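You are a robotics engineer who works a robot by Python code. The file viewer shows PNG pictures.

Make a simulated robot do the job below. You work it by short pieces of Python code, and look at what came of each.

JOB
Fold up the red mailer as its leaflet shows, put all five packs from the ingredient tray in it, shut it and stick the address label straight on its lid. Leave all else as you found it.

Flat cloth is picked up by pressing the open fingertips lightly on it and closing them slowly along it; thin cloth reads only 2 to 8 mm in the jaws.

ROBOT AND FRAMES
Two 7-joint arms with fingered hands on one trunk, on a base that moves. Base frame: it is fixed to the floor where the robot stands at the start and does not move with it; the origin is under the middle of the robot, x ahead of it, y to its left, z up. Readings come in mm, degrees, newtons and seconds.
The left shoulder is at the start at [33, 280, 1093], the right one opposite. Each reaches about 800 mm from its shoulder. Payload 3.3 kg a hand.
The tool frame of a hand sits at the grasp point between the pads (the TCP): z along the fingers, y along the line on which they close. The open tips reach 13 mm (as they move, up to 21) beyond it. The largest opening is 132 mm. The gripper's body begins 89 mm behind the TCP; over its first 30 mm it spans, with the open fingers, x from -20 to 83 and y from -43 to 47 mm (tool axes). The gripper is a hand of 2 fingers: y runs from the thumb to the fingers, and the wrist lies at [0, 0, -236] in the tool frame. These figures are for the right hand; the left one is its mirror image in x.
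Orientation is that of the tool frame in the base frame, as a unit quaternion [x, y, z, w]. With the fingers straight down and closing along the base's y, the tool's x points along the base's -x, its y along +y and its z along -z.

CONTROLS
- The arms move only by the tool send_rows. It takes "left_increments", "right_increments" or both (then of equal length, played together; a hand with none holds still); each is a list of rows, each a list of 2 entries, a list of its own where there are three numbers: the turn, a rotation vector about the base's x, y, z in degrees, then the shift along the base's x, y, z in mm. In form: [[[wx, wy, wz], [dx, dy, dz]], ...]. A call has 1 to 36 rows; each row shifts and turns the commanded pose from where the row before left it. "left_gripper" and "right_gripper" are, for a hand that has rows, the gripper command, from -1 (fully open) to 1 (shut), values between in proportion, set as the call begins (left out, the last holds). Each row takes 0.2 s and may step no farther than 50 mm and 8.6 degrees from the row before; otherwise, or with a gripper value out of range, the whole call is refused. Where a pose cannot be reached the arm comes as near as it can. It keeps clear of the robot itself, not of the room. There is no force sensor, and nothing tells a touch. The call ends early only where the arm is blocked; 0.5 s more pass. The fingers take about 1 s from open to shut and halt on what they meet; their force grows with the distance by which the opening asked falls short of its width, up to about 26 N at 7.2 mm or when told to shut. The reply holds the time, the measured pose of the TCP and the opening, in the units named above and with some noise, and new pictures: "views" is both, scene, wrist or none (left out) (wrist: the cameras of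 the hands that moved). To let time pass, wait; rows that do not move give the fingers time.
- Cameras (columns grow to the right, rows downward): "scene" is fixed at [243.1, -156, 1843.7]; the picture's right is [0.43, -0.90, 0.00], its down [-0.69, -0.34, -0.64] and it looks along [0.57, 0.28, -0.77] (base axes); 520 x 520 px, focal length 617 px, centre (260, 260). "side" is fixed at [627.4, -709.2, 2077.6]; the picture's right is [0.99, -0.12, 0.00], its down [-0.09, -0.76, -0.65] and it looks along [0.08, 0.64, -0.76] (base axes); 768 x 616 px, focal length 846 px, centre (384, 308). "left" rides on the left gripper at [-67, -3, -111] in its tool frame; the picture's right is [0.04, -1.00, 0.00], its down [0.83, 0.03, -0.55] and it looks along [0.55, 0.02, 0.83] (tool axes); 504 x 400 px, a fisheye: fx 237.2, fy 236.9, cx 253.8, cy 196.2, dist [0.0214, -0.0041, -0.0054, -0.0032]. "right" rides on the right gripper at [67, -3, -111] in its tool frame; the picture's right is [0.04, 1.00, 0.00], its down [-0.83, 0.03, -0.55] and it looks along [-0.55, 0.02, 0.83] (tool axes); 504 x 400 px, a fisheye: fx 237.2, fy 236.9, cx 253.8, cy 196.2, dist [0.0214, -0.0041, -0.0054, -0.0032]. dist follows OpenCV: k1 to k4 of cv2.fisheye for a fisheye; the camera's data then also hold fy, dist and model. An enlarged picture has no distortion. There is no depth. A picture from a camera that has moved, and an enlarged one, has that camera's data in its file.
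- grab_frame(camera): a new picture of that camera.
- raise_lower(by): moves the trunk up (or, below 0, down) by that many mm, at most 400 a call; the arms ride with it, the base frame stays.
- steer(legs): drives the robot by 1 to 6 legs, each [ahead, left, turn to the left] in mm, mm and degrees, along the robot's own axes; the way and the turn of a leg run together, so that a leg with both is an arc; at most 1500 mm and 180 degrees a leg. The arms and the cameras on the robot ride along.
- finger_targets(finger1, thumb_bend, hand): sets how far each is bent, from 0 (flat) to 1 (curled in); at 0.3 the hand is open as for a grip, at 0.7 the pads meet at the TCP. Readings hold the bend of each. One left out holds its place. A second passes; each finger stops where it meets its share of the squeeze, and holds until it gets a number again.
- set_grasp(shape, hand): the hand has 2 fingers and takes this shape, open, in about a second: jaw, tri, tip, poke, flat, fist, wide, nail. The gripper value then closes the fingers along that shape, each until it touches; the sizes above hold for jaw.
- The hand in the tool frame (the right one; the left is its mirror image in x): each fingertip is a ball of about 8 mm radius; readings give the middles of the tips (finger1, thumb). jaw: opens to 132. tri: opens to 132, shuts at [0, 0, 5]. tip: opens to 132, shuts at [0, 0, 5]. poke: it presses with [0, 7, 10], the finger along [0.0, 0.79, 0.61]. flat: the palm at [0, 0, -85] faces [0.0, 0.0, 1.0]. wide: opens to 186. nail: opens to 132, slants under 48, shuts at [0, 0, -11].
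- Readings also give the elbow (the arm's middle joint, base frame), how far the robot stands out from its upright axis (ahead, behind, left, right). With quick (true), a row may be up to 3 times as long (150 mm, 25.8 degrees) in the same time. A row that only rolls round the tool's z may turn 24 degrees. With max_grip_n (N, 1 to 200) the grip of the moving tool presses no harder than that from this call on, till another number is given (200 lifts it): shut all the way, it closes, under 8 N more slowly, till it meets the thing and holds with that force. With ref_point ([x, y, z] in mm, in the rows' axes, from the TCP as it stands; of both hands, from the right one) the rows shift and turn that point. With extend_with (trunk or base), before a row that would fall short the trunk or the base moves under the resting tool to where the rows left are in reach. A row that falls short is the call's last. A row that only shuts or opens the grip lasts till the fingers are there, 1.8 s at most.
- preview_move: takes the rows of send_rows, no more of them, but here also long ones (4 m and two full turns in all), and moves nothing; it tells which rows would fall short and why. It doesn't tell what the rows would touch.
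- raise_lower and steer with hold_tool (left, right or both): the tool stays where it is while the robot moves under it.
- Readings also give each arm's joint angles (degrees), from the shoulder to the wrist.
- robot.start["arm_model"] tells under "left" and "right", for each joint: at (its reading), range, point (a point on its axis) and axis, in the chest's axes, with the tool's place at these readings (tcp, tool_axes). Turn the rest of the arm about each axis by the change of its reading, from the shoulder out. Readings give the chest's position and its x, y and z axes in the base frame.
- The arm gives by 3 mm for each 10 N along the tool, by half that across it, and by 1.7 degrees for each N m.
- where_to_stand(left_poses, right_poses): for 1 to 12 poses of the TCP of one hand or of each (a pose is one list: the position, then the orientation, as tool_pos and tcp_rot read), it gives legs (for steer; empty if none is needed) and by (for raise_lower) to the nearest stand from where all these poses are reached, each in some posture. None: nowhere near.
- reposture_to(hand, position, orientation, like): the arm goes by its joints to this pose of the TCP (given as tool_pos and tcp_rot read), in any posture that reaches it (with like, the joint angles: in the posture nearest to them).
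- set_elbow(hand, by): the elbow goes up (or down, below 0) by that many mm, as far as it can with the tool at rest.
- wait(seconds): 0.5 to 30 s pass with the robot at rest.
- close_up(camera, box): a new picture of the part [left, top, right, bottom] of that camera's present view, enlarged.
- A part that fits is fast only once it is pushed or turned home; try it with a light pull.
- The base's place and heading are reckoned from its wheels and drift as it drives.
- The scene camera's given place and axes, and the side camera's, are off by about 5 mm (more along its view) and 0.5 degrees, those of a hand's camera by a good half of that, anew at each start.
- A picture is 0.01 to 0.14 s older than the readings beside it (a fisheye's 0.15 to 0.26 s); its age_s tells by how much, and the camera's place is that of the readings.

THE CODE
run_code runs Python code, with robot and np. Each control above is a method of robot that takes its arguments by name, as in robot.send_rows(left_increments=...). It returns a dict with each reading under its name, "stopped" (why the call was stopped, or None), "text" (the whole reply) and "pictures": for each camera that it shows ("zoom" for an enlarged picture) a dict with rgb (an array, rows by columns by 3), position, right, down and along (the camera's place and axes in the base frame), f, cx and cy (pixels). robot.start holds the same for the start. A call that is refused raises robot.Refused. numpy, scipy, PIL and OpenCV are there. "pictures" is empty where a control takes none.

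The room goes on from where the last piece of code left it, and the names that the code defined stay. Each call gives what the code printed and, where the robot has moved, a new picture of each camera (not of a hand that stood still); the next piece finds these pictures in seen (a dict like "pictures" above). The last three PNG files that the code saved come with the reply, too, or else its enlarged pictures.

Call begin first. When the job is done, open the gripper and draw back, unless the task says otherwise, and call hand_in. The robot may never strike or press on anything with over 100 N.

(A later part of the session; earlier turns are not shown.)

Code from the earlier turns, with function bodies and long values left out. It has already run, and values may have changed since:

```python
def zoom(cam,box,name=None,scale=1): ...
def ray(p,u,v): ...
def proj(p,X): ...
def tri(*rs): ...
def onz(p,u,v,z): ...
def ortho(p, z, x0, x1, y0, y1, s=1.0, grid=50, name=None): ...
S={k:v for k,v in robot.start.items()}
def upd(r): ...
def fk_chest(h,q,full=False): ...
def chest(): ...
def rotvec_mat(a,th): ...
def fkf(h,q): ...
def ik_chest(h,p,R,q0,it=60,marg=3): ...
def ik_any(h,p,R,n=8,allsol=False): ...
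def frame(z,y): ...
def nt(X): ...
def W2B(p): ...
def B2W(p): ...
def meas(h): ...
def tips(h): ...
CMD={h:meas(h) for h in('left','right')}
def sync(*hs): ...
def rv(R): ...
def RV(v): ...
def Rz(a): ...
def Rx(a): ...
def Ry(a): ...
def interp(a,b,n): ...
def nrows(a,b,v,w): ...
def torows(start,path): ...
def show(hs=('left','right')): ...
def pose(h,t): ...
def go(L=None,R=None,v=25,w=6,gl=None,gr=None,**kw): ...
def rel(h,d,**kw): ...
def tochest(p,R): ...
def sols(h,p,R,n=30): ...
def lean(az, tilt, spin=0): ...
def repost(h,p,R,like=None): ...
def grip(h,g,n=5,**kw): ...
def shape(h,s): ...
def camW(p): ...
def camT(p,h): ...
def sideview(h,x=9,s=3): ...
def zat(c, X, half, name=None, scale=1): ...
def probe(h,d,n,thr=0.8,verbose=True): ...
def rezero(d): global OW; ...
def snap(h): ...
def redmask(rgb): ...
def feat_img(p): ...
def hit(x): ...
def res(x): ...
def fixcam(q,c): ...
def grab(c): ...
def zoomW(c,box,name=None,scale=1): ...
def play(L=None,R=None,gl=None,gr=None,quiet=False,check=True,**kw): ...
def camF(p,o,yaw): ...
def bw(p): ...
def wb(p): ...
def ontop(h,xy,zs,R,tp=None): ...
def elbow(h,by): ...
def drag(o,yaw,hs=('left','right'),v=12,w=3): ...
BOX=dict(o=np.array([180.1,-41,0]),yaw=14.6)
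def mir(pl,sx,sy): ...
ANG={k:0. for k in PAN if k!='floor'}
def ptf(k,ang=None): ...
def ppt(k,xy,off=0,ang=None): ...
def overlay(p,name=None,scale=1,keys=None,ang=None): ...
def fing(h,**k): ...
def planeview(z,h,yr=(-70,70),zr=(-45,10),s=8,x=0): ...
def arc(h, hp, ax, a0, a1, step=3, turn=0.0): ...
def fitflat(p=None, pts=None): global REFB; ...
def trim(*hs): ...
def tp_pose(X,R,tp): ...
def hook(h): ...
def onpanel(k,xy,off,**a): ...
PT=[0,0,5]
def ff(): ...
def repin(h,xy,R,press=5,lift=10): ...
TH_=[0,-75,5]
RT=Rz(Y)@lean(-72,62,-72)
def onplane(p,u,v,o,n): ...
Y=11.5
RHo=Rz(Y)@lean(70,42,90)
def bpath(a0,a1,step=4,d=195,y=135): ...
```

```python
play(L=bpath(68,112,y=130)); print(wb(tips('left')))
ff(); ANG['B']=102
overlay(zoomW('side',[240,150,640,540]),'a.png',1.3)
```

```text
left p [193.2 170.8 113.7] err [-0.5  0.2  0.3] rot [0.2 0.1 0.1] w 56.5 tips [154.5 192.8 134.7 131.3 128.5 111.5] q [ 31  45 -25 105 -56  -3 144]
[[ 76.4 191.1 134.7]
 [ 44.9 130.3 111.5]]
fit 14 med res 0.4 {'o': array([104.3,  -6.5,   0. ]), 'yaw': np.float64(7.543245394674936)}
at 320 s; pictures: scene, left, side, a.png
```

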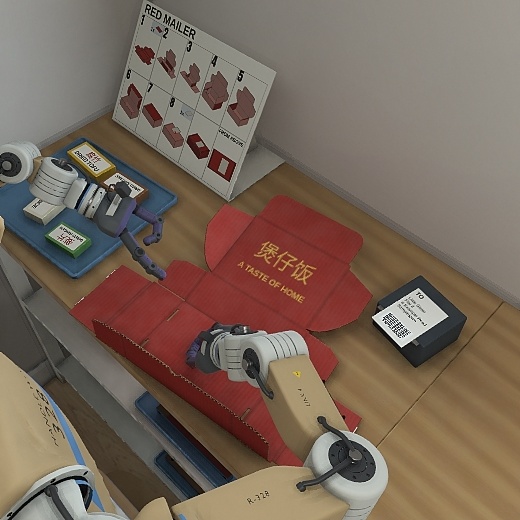

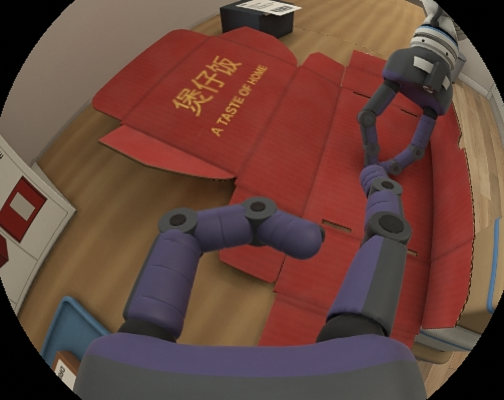

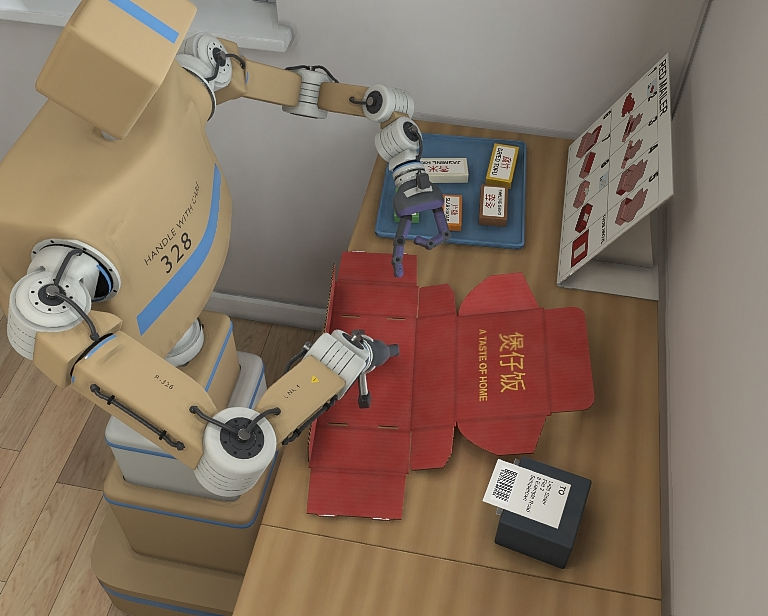

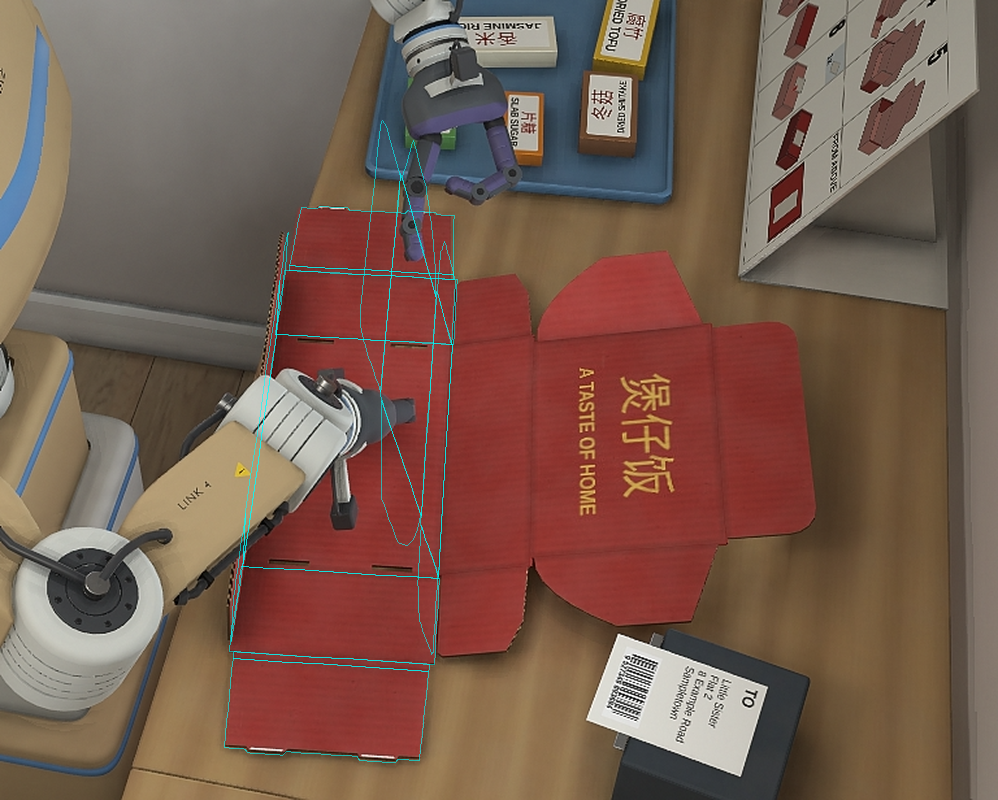

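```python
z1=zoomW('side',[240,150,640,540]); ey=Rz(BOX['yaw'])[:,1]
for nm,(u,v),y in [('lidhinge L',(536,341),113),('tuckhinge L',(711,324),113),('lidhinge R',(533,558),-113),('tuckhinge R',(725,544),-113)]:
    print(nm,wb(onplane(z1,u/1.3,v/1.3,bw([0,y,0]),ey)))
go(L=tp_pose(bw([120,215,125]),RT,TH_),quiet=True)
go(L=tp_pose(bw([190,215,70]),RT,TH_),quiet=True)
go(L=tp_pose(bw([195,205,20]),RT,TH_),v=12)
go(L=tp_pose(bw([198,140,16]),RT,TH_),v=10); print(wb(tips('left')))
```

```text
lidhinge L [153.9 113.   25.1]
tuckhinge L [303.1 113.   61.3]
lidhinge R [ 155.1 -113.    24.1]
tuckhinge R [ 303.  -113.    61.2]
left p [330.2 263.5  23.6] err [-2.4 -1.2  1.3] rot [-0.   0.1 -0.1] w 56.5 tips [291.6 285.8  44.6 268.3 221.4  21.5] q [ 68  24 -91  15 -27  58 136]
left p [341.  199.8  19.3] err [-3.2 -0.9  1. ] rot [-0.   0.1 -0.1] w 56.5 tips [302.4 222.   40.3 279.  157.7  17.2] q [ 66  21 -84  22 -28  46 136]
[[226.4 200.6  40.3]
 [194.8 139.8  17.2]]
at 327 s; pictures: scene, left, side, 469_zoom.png
```

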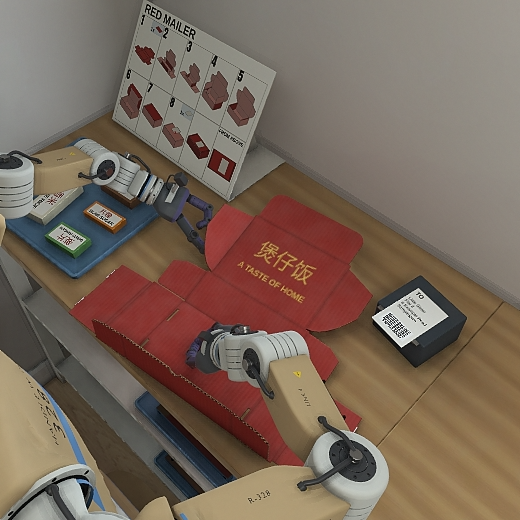

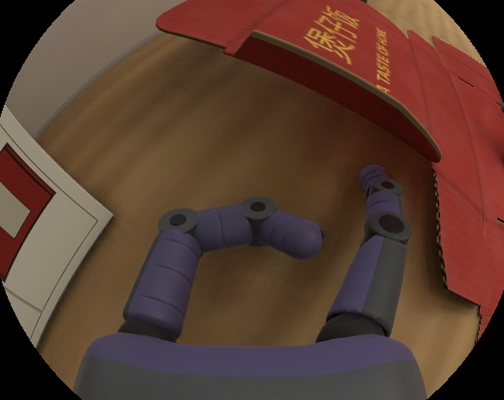

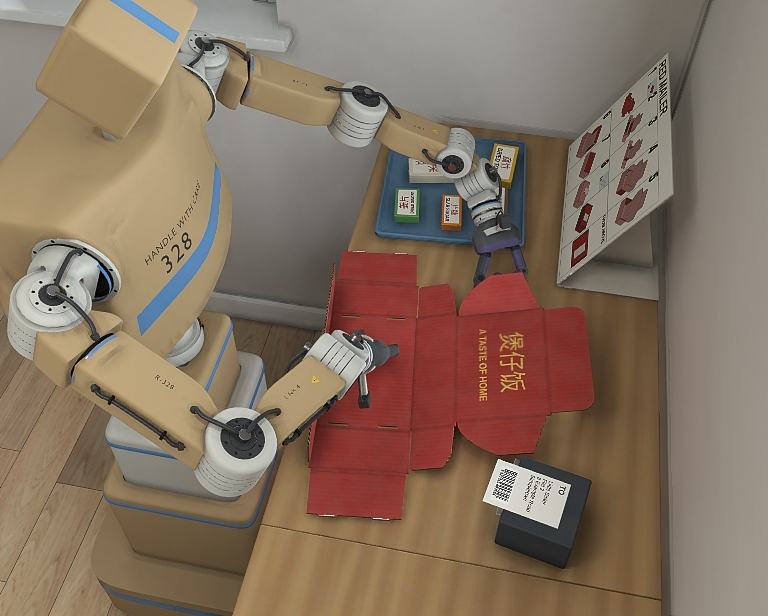

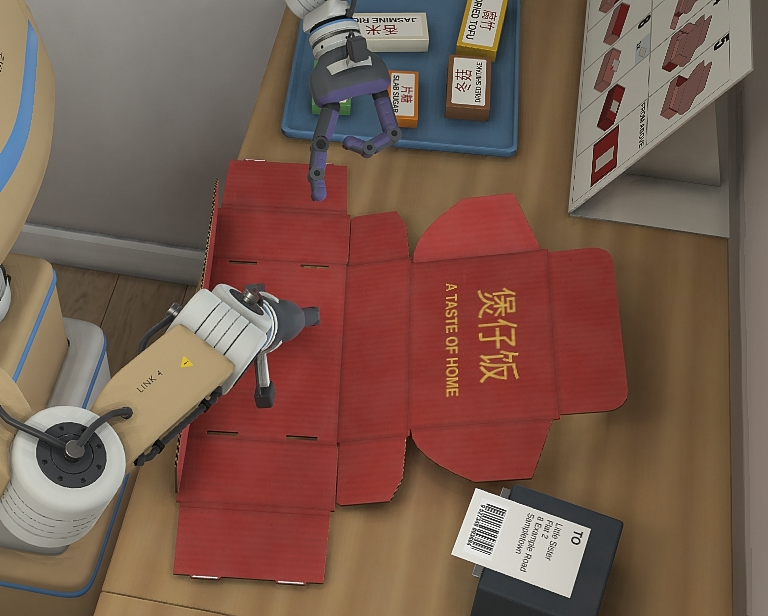

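```python
go(L=tp_pose(bw([200,88,19]),RT,TH_),v=8)
play(L=bpath(14,66,d=200,y=88)); print(wb(tips('left')))
ff(); ANG['B']=66; ANG['fL']=25
overlay(zoomW('side',[240,150,640,540]),'a.png',1.3)
```

```text
left p [350.7 148.2  22. ] err [-2.3 -1.1  0.7] rot [ 0.1  0.1 -0.1] w 56.6 tips [312.1 170.4  43.1 288.7 106.1  19.9] q [ 67  14 -84  20 -27  42 137]
left p [284.1 140.4 110.5] err [-6.5 -0.7  1.1] rot [ 0.  -0.1 -0. ] w 55.6 tips [245.4 162.7 131.4 223.6  99.2 108.2] q [ 60  40 -63  80 -38   8 147]
[[162.1 149.2 131.4]
 [132.2  89.1 108.2]]
fit 8 med res 0.37 {'o': array([104. ,  -6.3,   0. ]), 'yaw': np.float64(7.643655147882103)}
at 333 s; pictures: scene, left, side, a.png
```

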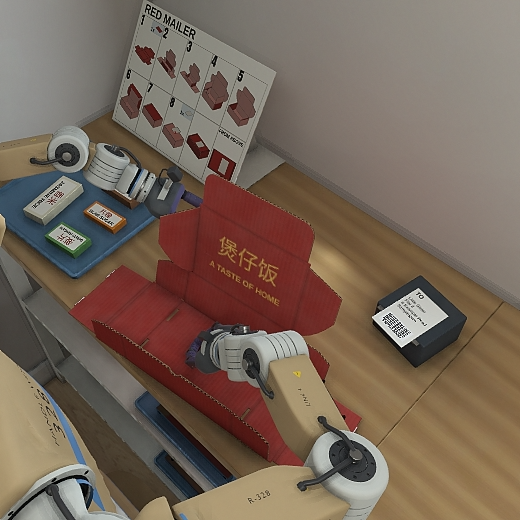

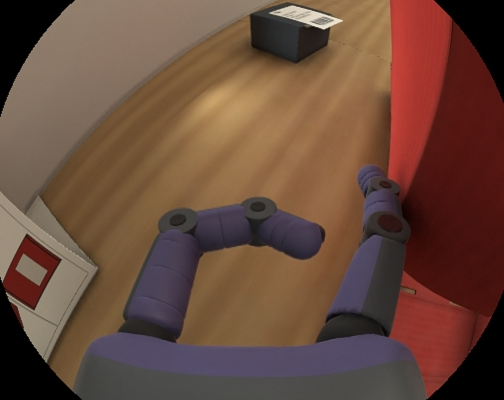

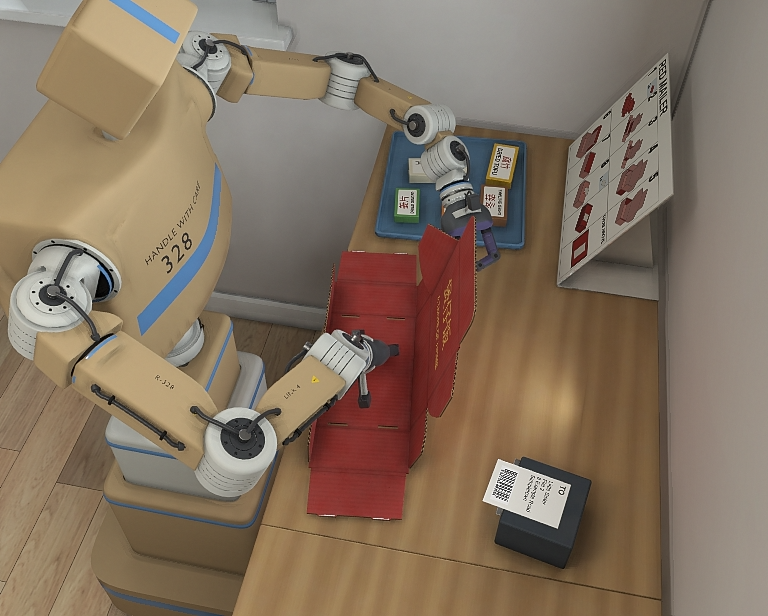

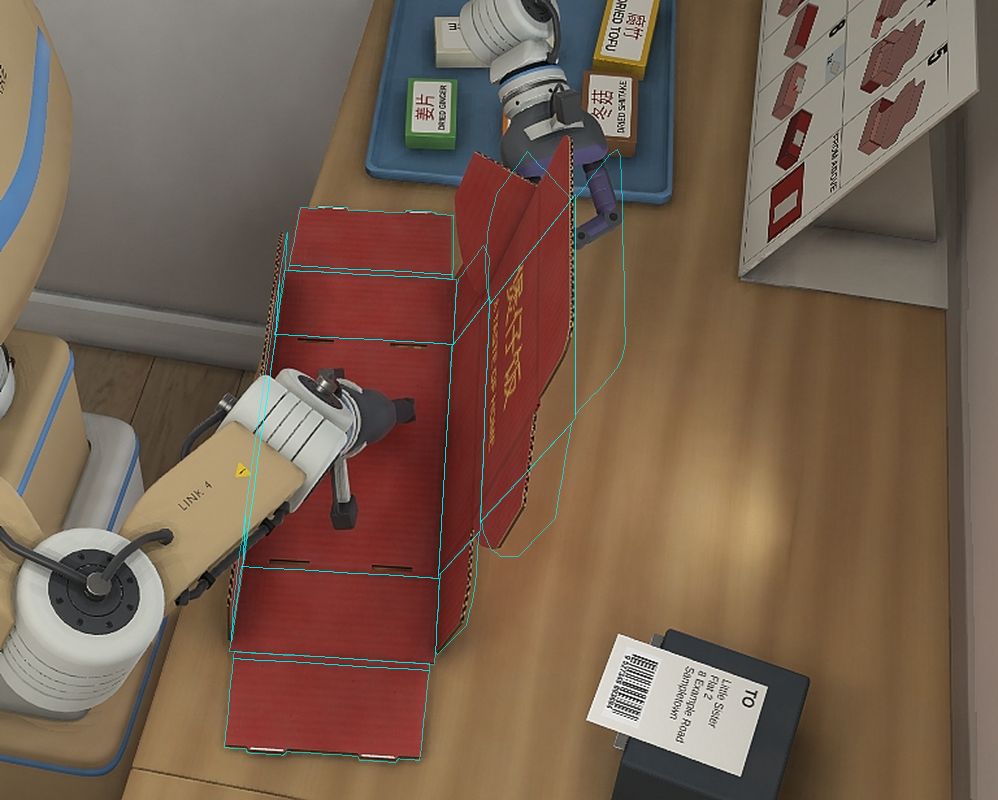

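```python
play(L=bpath(66,94,d=200,y=88)); print(wb(tips('left')))
ff(); ANG['B']=98; ANG['lid']=4
overlay(zoomW('side',[240,150,640,540]),'a.png',1.3)
```

```text
left p [232.7 133.2 125.6] err [-1.6 -0.8  1.8] rot [-0.1  0.   0.2] w 55.6 tips [193.9 155.3 146.5 172.4  91.6 123.5] q [ 54  48 -59  99 -37   0 154]
[[110.6 148.2 146.5]
 [ 80.8  88.  123.5]]
fit 9 med res 0.35 {'o': array([104. ,  -6.5,   0. ]), 'yaw': np.float64(7.659182937810812)}
at 335 s; pictures: scene, left, side, a.png
```

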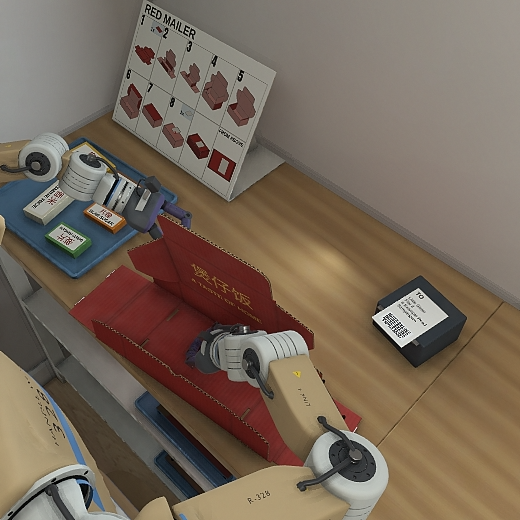

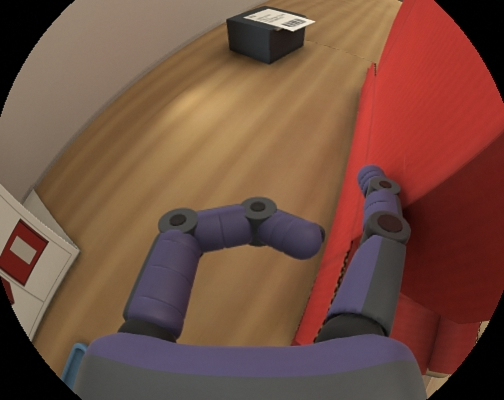

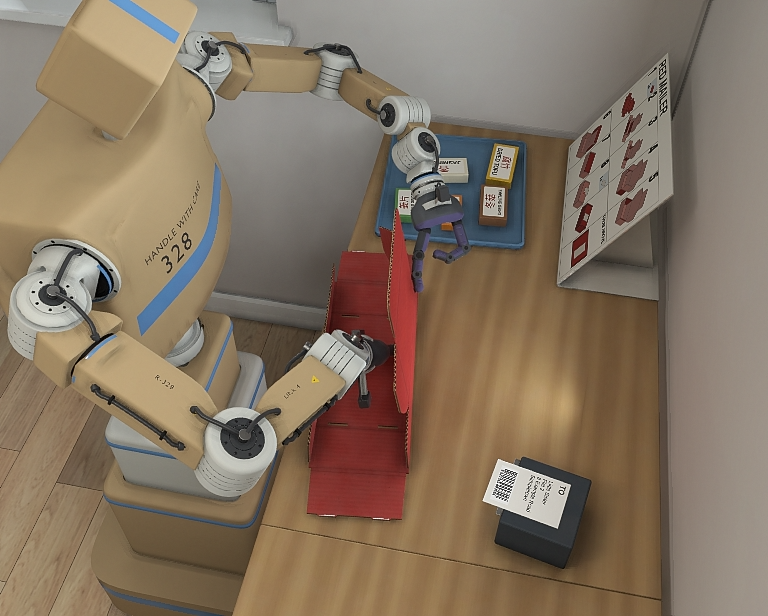

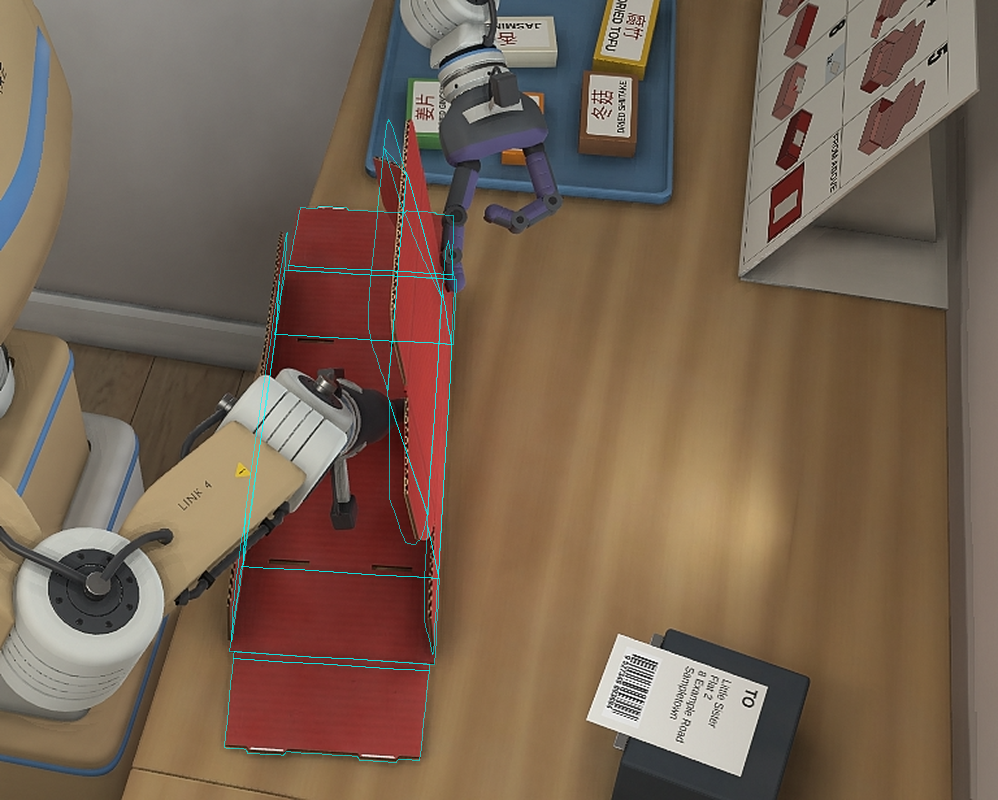

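```python
play(L=bpath(94,52,d=200,y=88))
Y=BOX['yaw']
go(R=CMD['right'][0]+Rz(Y)@[0,-10,25],quiet=True)
RW2=Rz(Y)@lean(90,33,90)
go(R=tp_pose(bw([0,-100,60]),RW2,PT),quiet=True)
go(R=tp_pose(bw([0,-235,45]),RW2,PT),gr=-0.5,quiet=True); grip('right',-0.5,n=3,quiet=True)
go(R=ontop('right',bw([0,-235,0]),14,RW2,tp=[[0,0,5]])); trim('right')
go(R=ontop('right',bw([0,-235,0]),-6,RW2,tp=[[0,0,5]]),v=4); print(wb(tips('right')))
ff(); ANG['B']=52; ANG['lid']=0
overlay(zoomW('side',[240,150,640,540]),'a.png',1.3)
```

```text
left p [313.  144.7  93.4] err [-0.8  0.1  0.9] rot [-0.1  0.1  0.1] w 56.1 tips [274.4 166.9 114.4 252.4 102.9  91.2] q [ 62  34 -63  66 -39  14 141]
right p [ 135.9 -244.6   26.9] err [ 0.3 -2.5  0.5] rot [ 0.1 -0.1  0.4] w 96.8 tips [  79.1 -249.3   22.1  192.7 -233.8   23.1] q [ 81  48 -94  81 -62  25 -62]
right p [ 140.  -242.8   14.4] err [ 4.3 -0.7  8. ] rot [ 0.2 -0.1  0.2] w 97.8 tips [  81.6 -248.2   10.8  197.  -232.7   10.5] q [ 80  46 -95  78 -61  25 -63]
[[ -54.4 -236.6   10.8]
 [  62.1 -236.6   10.5]]
fit 9 med res 0.18 {'o': array([102.4,  -7.7,   0. ]), 'yaw': np.float64(8.205020660611181)}
at 346 s; pictures: scene, right, left, side, a.png
```

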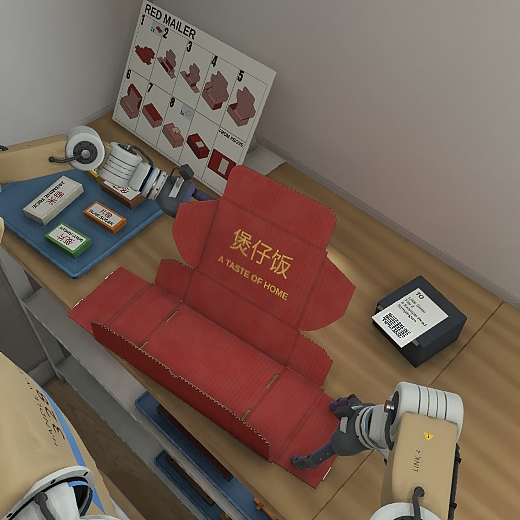

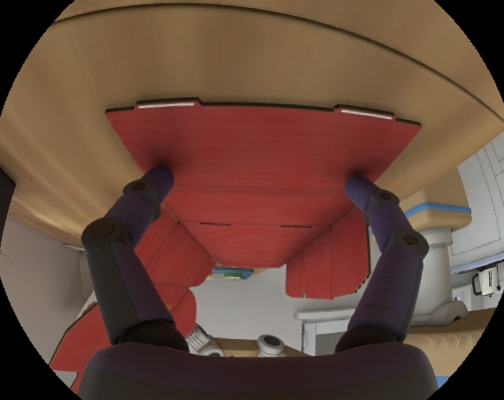

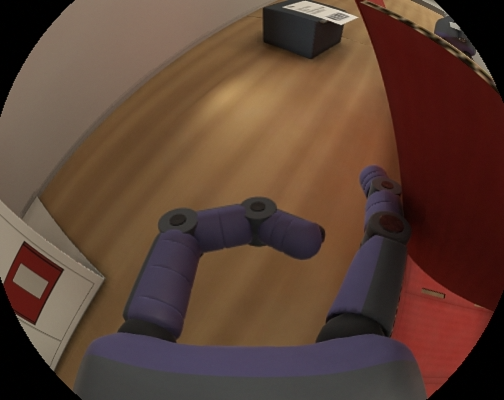

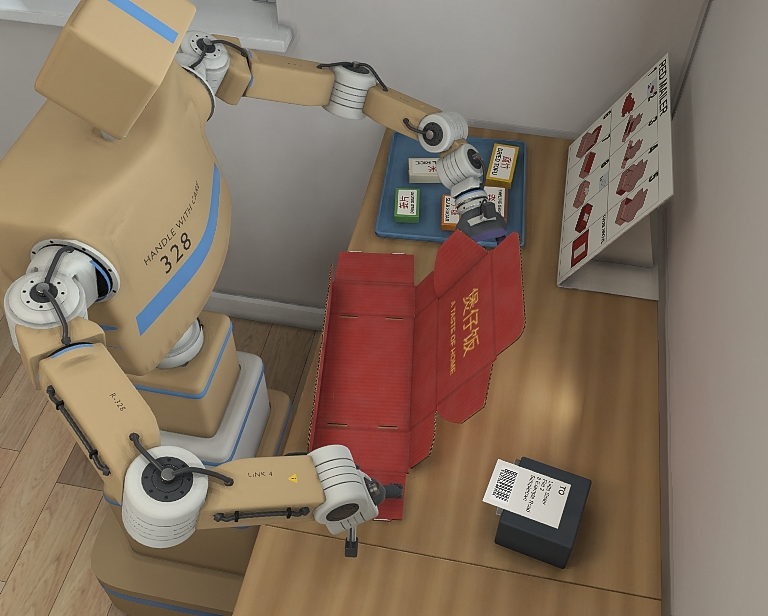

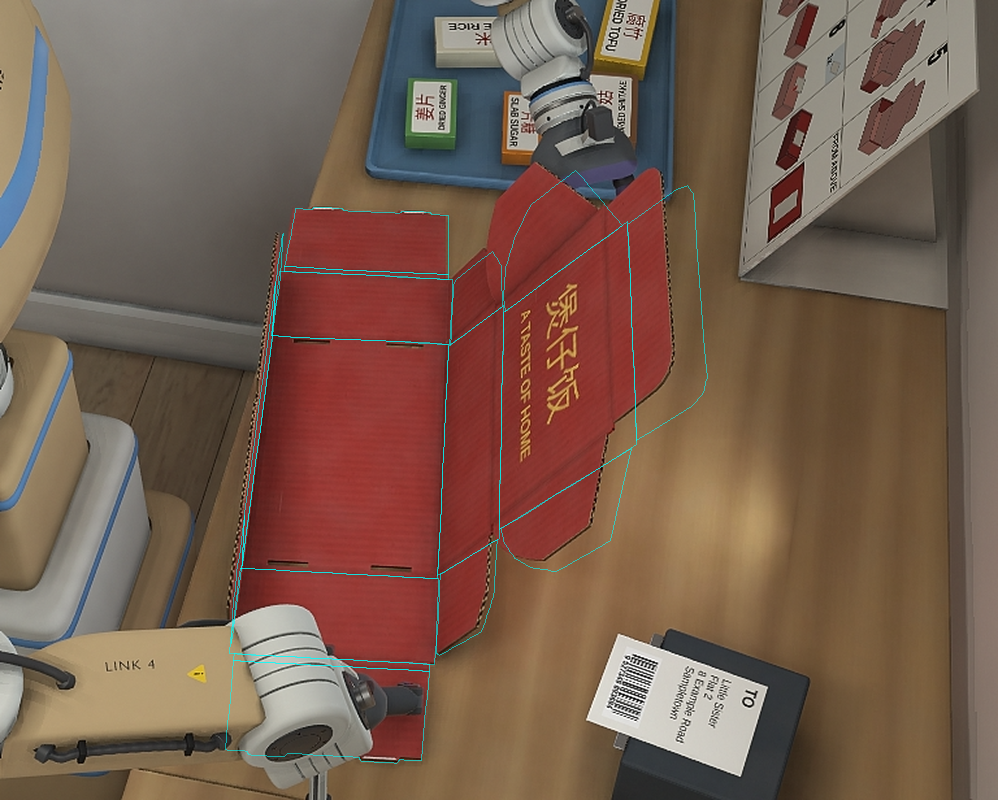

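```python
play(L=bpath(52,116,d=196,y=86)); print(wb(tips('left')))
ff(); ANG['B']=114; ANG['lid']=5
overlay(zoomW('side',[200,150,560,540]),'a.png',1.3)
```

```text
left p [187.5 122.9 111.8] err [-1.5 -2.3  0.1] rot [0.1 0.2 0.3] w 55.3 tips [148.8 144.9 132.9 127.3  81.2 109.1] q [ 49  51 -60 109 -32  -6 155]
[[ 67.7 144.3 132.9]
 [ 37.4  84.4 109.1]]
fit 5 med res 0.25 {'o': array([101.5,  -7.4,   0. ]), 'yaw': np.float64(8.473538958221615)}
at 350 s; pictures: scene, left, side, a.png
```

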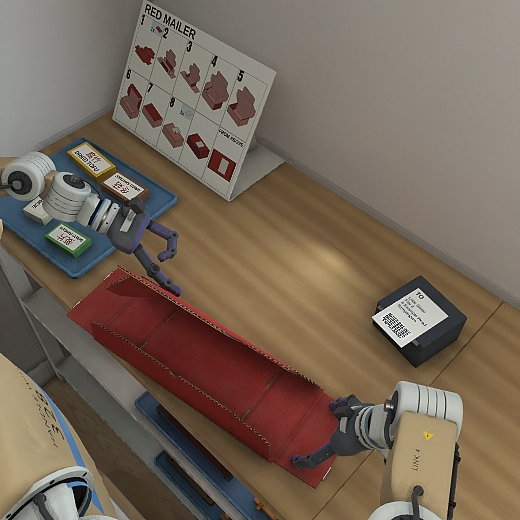

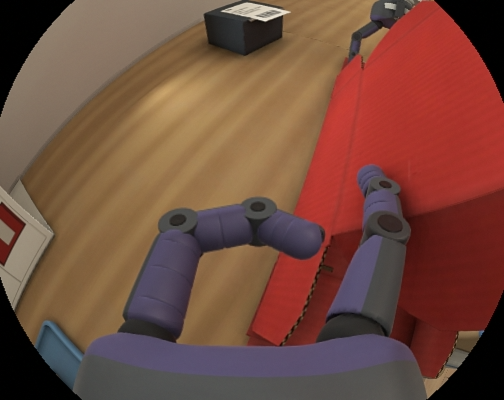

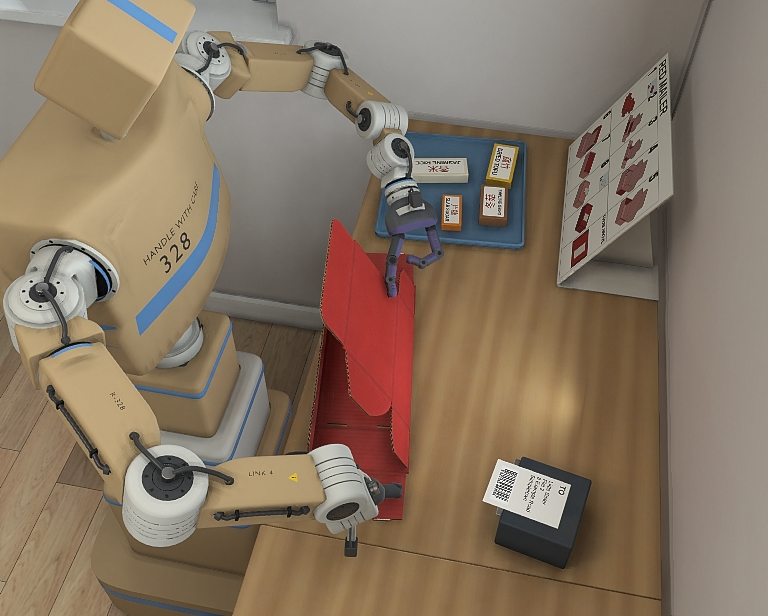

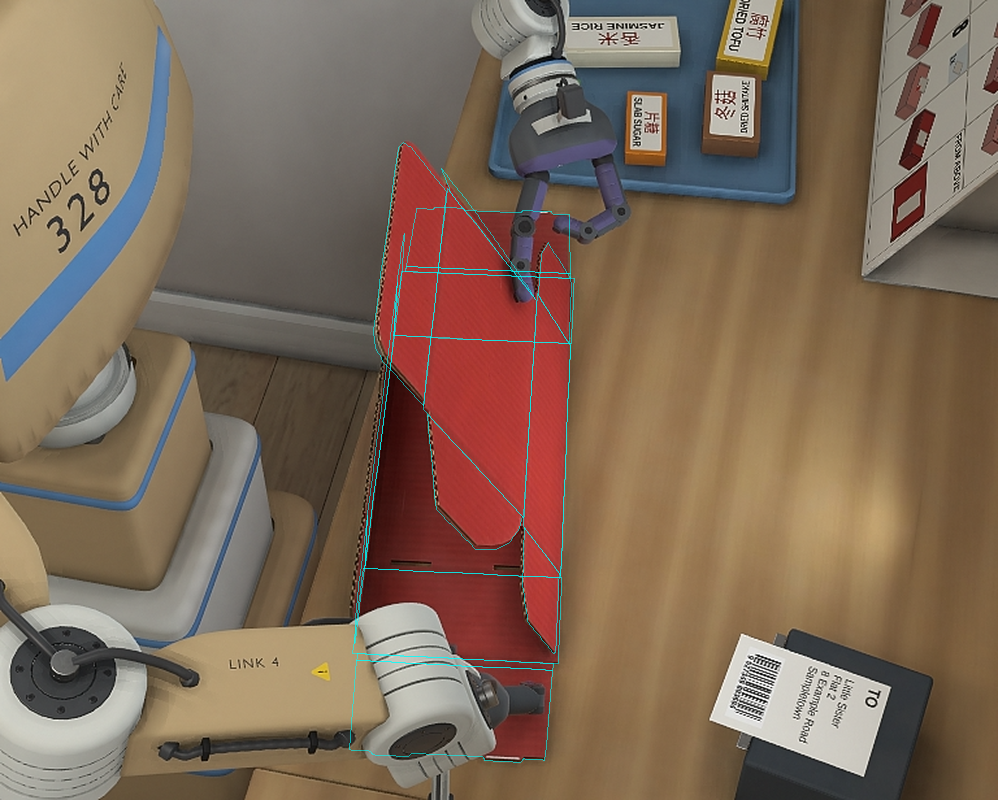

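```python
play(L=bpath(116,135,d=196,y=86)); print(wb(tips('left'))); upd(robot.wait(seconds=1))
ff(); ANG['B']=133; ANG['lid']=5
overlay(zoomW('side',[200,150,560,540]),'a.png',1.3)
play(L=bpath(135,76,d=196,y=86)); upd(robot.wait(seconds=1))
ff(); ANG['B']=90; ANG['lid']=0
overlay(zoomW('side',[200,150,560,540]),'b.png',1.3)
```

```text
left p [153.1 117.7  93.8] err [-2. -3.  2.] rot [-0.1  0.2  0.2] w 55.0 tips [114.5 139.8 114.8  93.7  76.3  90.9] q [ 42  54 -60 115 -28 -10 152]
[[ 34.5 143.8 114.8]
 [  4.6  84.   90.9]]
fit 3 med res 0.14 {'o': array([101.4,  -7.3,   0. ]), 'yaw': np.float64(8.388777674874396)}
left p [266.7 134.1 114.9] err [ 0.3 -3.2  1.1] rot [ 0.1  0.  -0. ] w 56.2 tips [228.1 156.3 135.9 205.   91.7 112.4] q [ 57  42 -61  86 -38   5 149]
fit 7 med res 0.08 {'o': array([101.7,  -7.1,   0. ]), 'yaw': np.float64(8.34139981758656)}
at 357 s; pictures: scene, left, side, a.png, b.png
```

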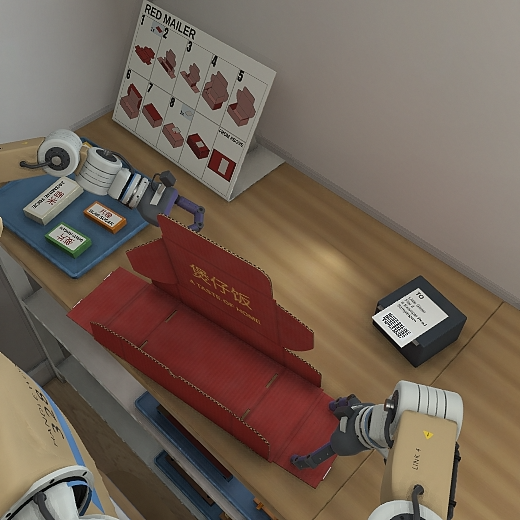

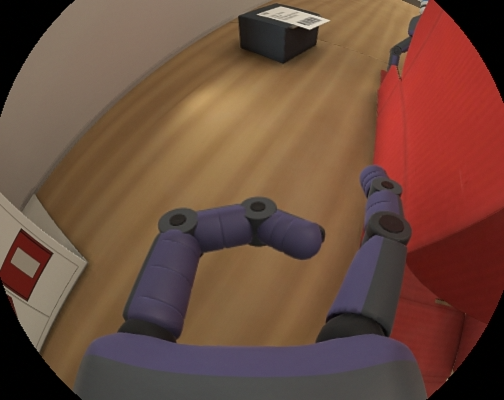

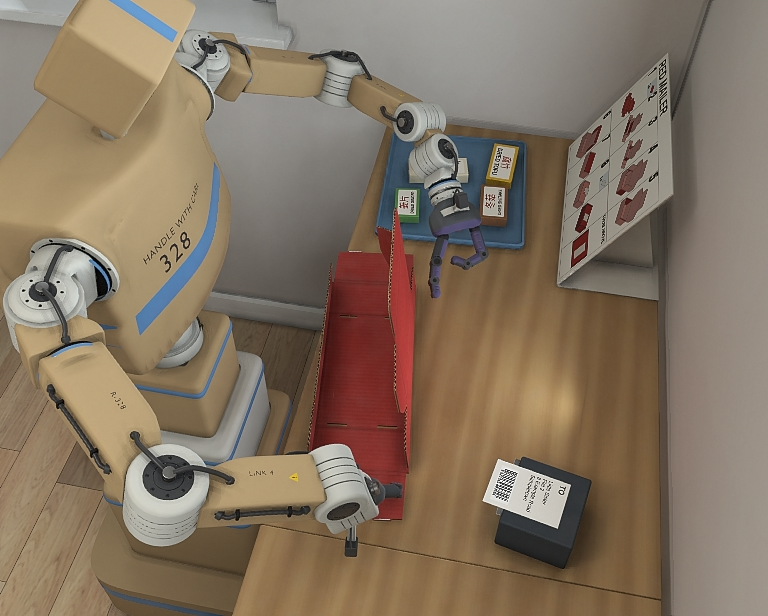

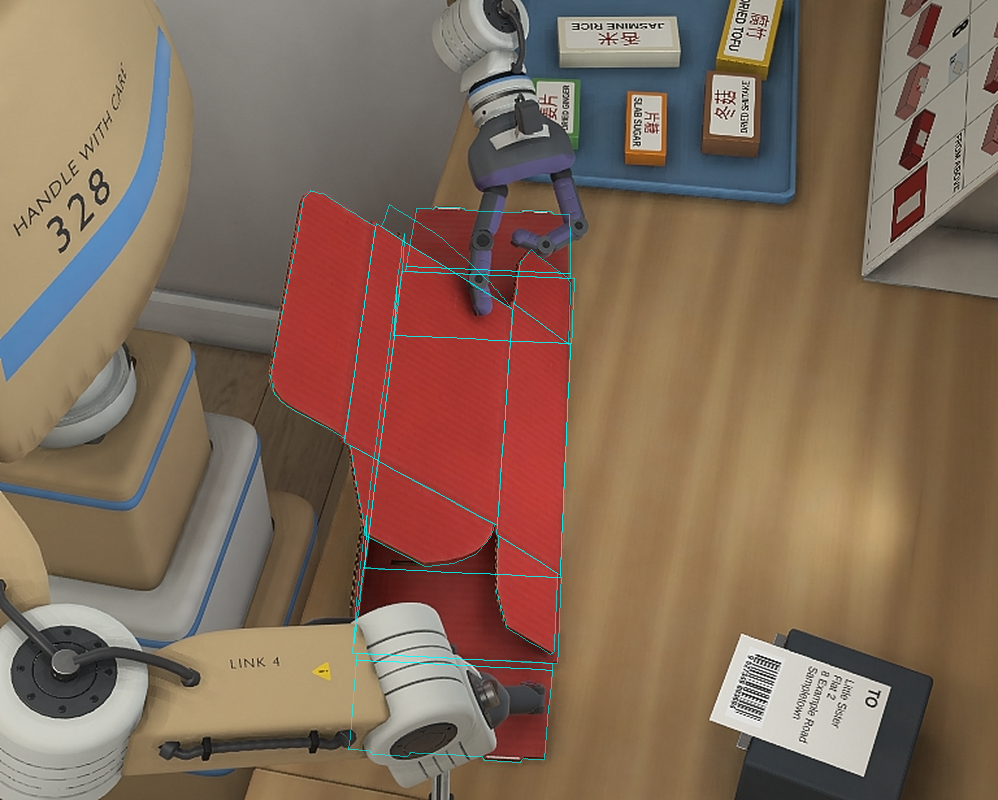

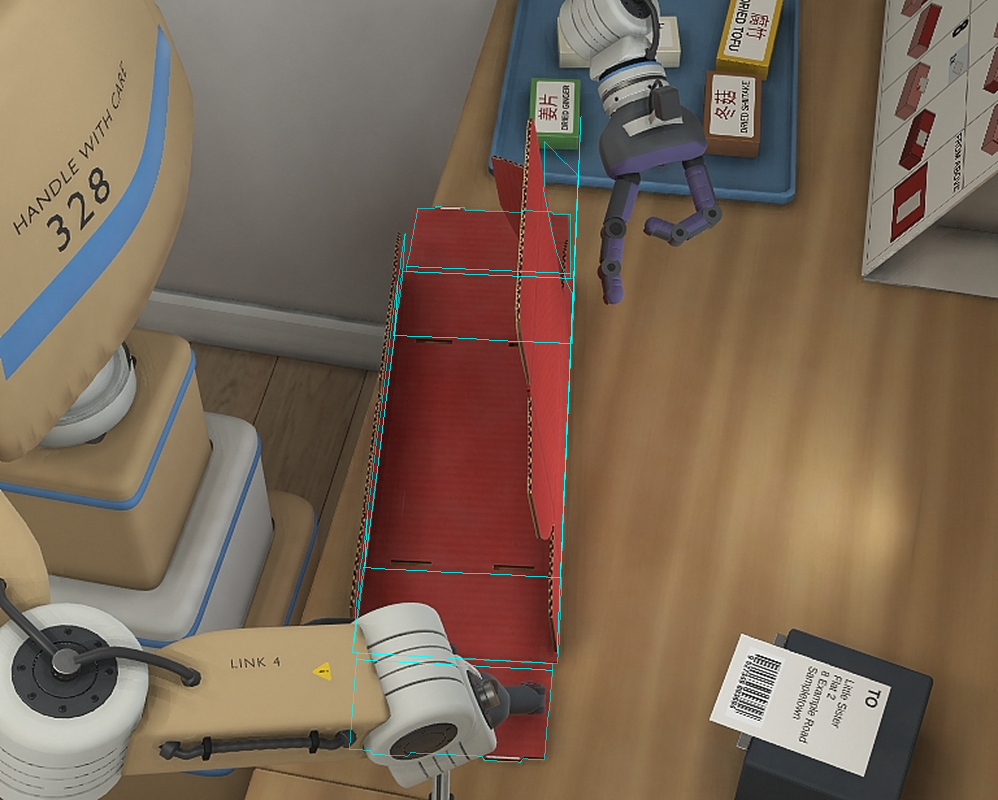

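```python
ANG.update(B=94,lid=4,F=93,fL=28)
Y=BOX['yaw']
go(L=tp_pose(bw([115,240,115]),RT,TH_),quiet=True)
RE=Rz(Y)@lean(-90,58,-90)
go(L=(bw([0,260,110]),RE)); elbow('left',-40)
shape('left','wide'); upd(robot.wait(seconds=1))
for g in (-0.5,0,0.3,-1):
    grip('left',g,n=6,quiet=True); print(g,S['left_width'],S['left_fingertips'])
```

```text
left p [ 57.9 250.4 110.2] err [-6.   0.3  0.2] rot [ 0.1 -0.  -0.2] w 56.2 tips [ 31.2 284.3 133.9 -15.4 235.6 107.3] q [ 47  77 -59 111 -43  32 135]
left elbow [-185.  550.  291.] [ 28.  71. -31. 110. -57.  29. 132.]
-0.5 134.0 [[0.0, 78.2, 4.1], [0.6, -79.4, 2.5]]
0 91.3 [[-0.4, 55.5, 4.6], [-0.1, -54.9, 3.5]]
0.3 64.7 [[0.1, 40.1, 5.2], [0.3, -41.0, 5.2]]
-1 186.1 [[0.8, 102.5, -13.1], [-0.1, -101.6, -14.1]]
at 379 s; pictures: scene, left, side
```

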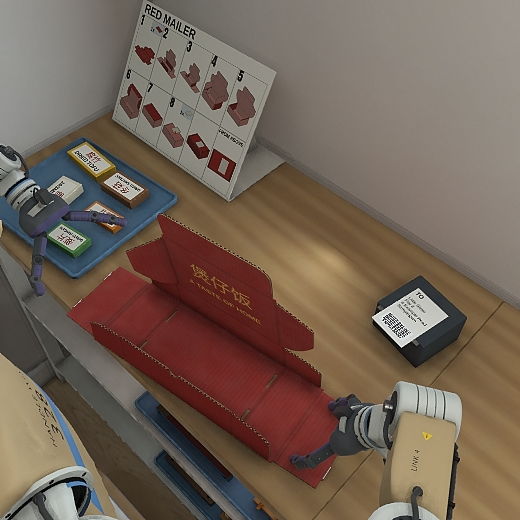

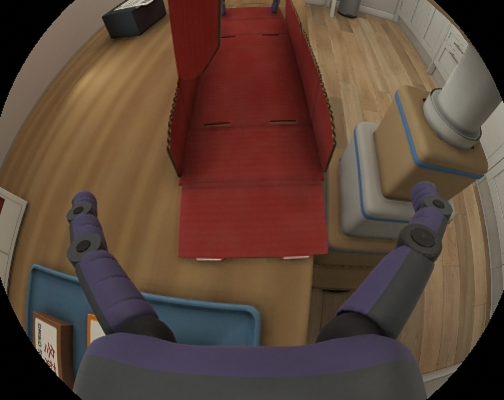

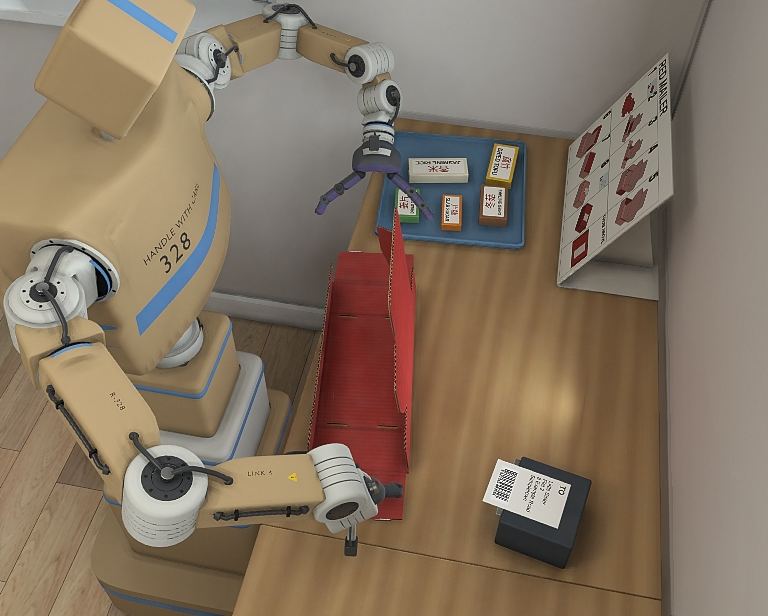

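```python
go(L=(bw([0,215,32]),RE)); trim('left')
go(L=(bw([0,171,28]),RE),v=10); print(wb(tips('left')))
grip('left',-0.5,n=5,quiet=True); print(wb(tips('left')))
grip('left',0.0,n=5,quiet=True); print(wb(tips('left')))
grip('left',0.25,n=4,quiet=True); print(wb(tips('left')))
```

```text
left p [ 67.7 204.7  32. ] err [-2.8 -0.9  0. ] rot [-0.1  0.1 -0.4] w 186.1 tips [167.6 230.3  38.1 -34.6 202.4  39.7] q [ 26  58 -39 102 -55  20 123]
left p [ 78.9 161.5  28.6] err [ 2.1 -0.5  0.6] rot [ 0.1  0.  -0.2] w 186.1 tips [178.8 187.5  34.8 -23.3 158.9  36.2] q [ 29  52 -41 102 -55  13 125]
[[104.5 181.4  34.8]
 [-99.6 182.4  36.2]]
[[ 74.8 165.7  26.4]
 [-76.1 168.4  27. ]]
[[ 63.7 164.   27.9]
 [-61.1 164.9  27.3]]
[[ 63.4 164.8  27.8]
 [-64.1 166.1  29.4]]
at 386 s; pictures: scene, left, side
```

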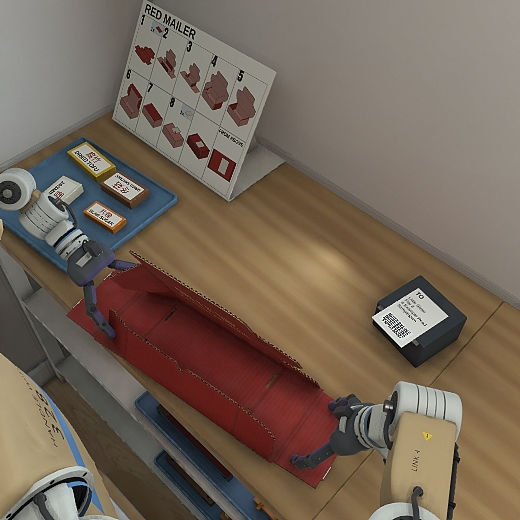

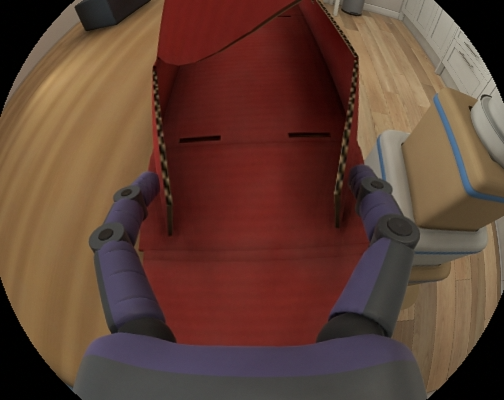

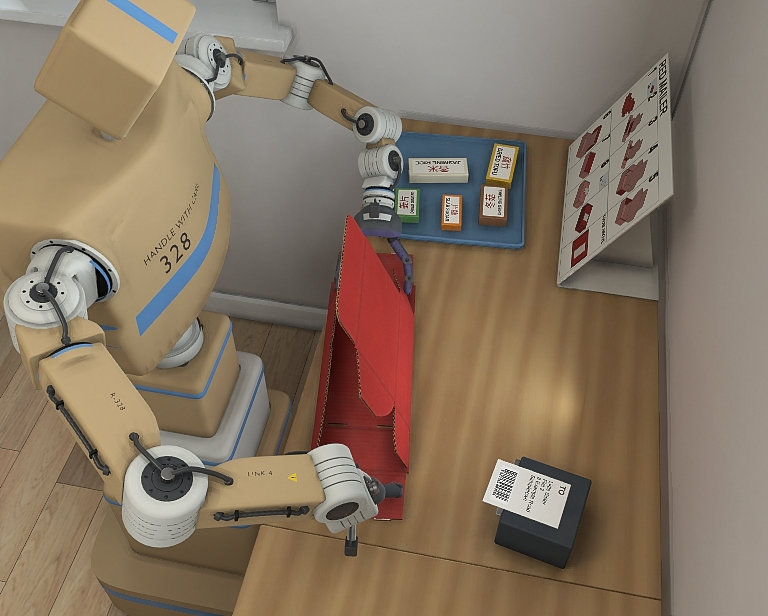

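```python
grip('left',-1,n=8,quiet=True); upd(robot.wait(seconds=1))
ff(); overlay(zoomW('side',[200,150,560,540]),'a.png',1.3)
overlay(grab('left'),'b.png',2)
```

```text
fit 7 med res 0.46 {'o': array([100.7,  -7.5,   0. ]), 'yaw': np.float64(8.745467725705954)}
at 390 s; pictures: scene, left, side, a.png, b.png
```

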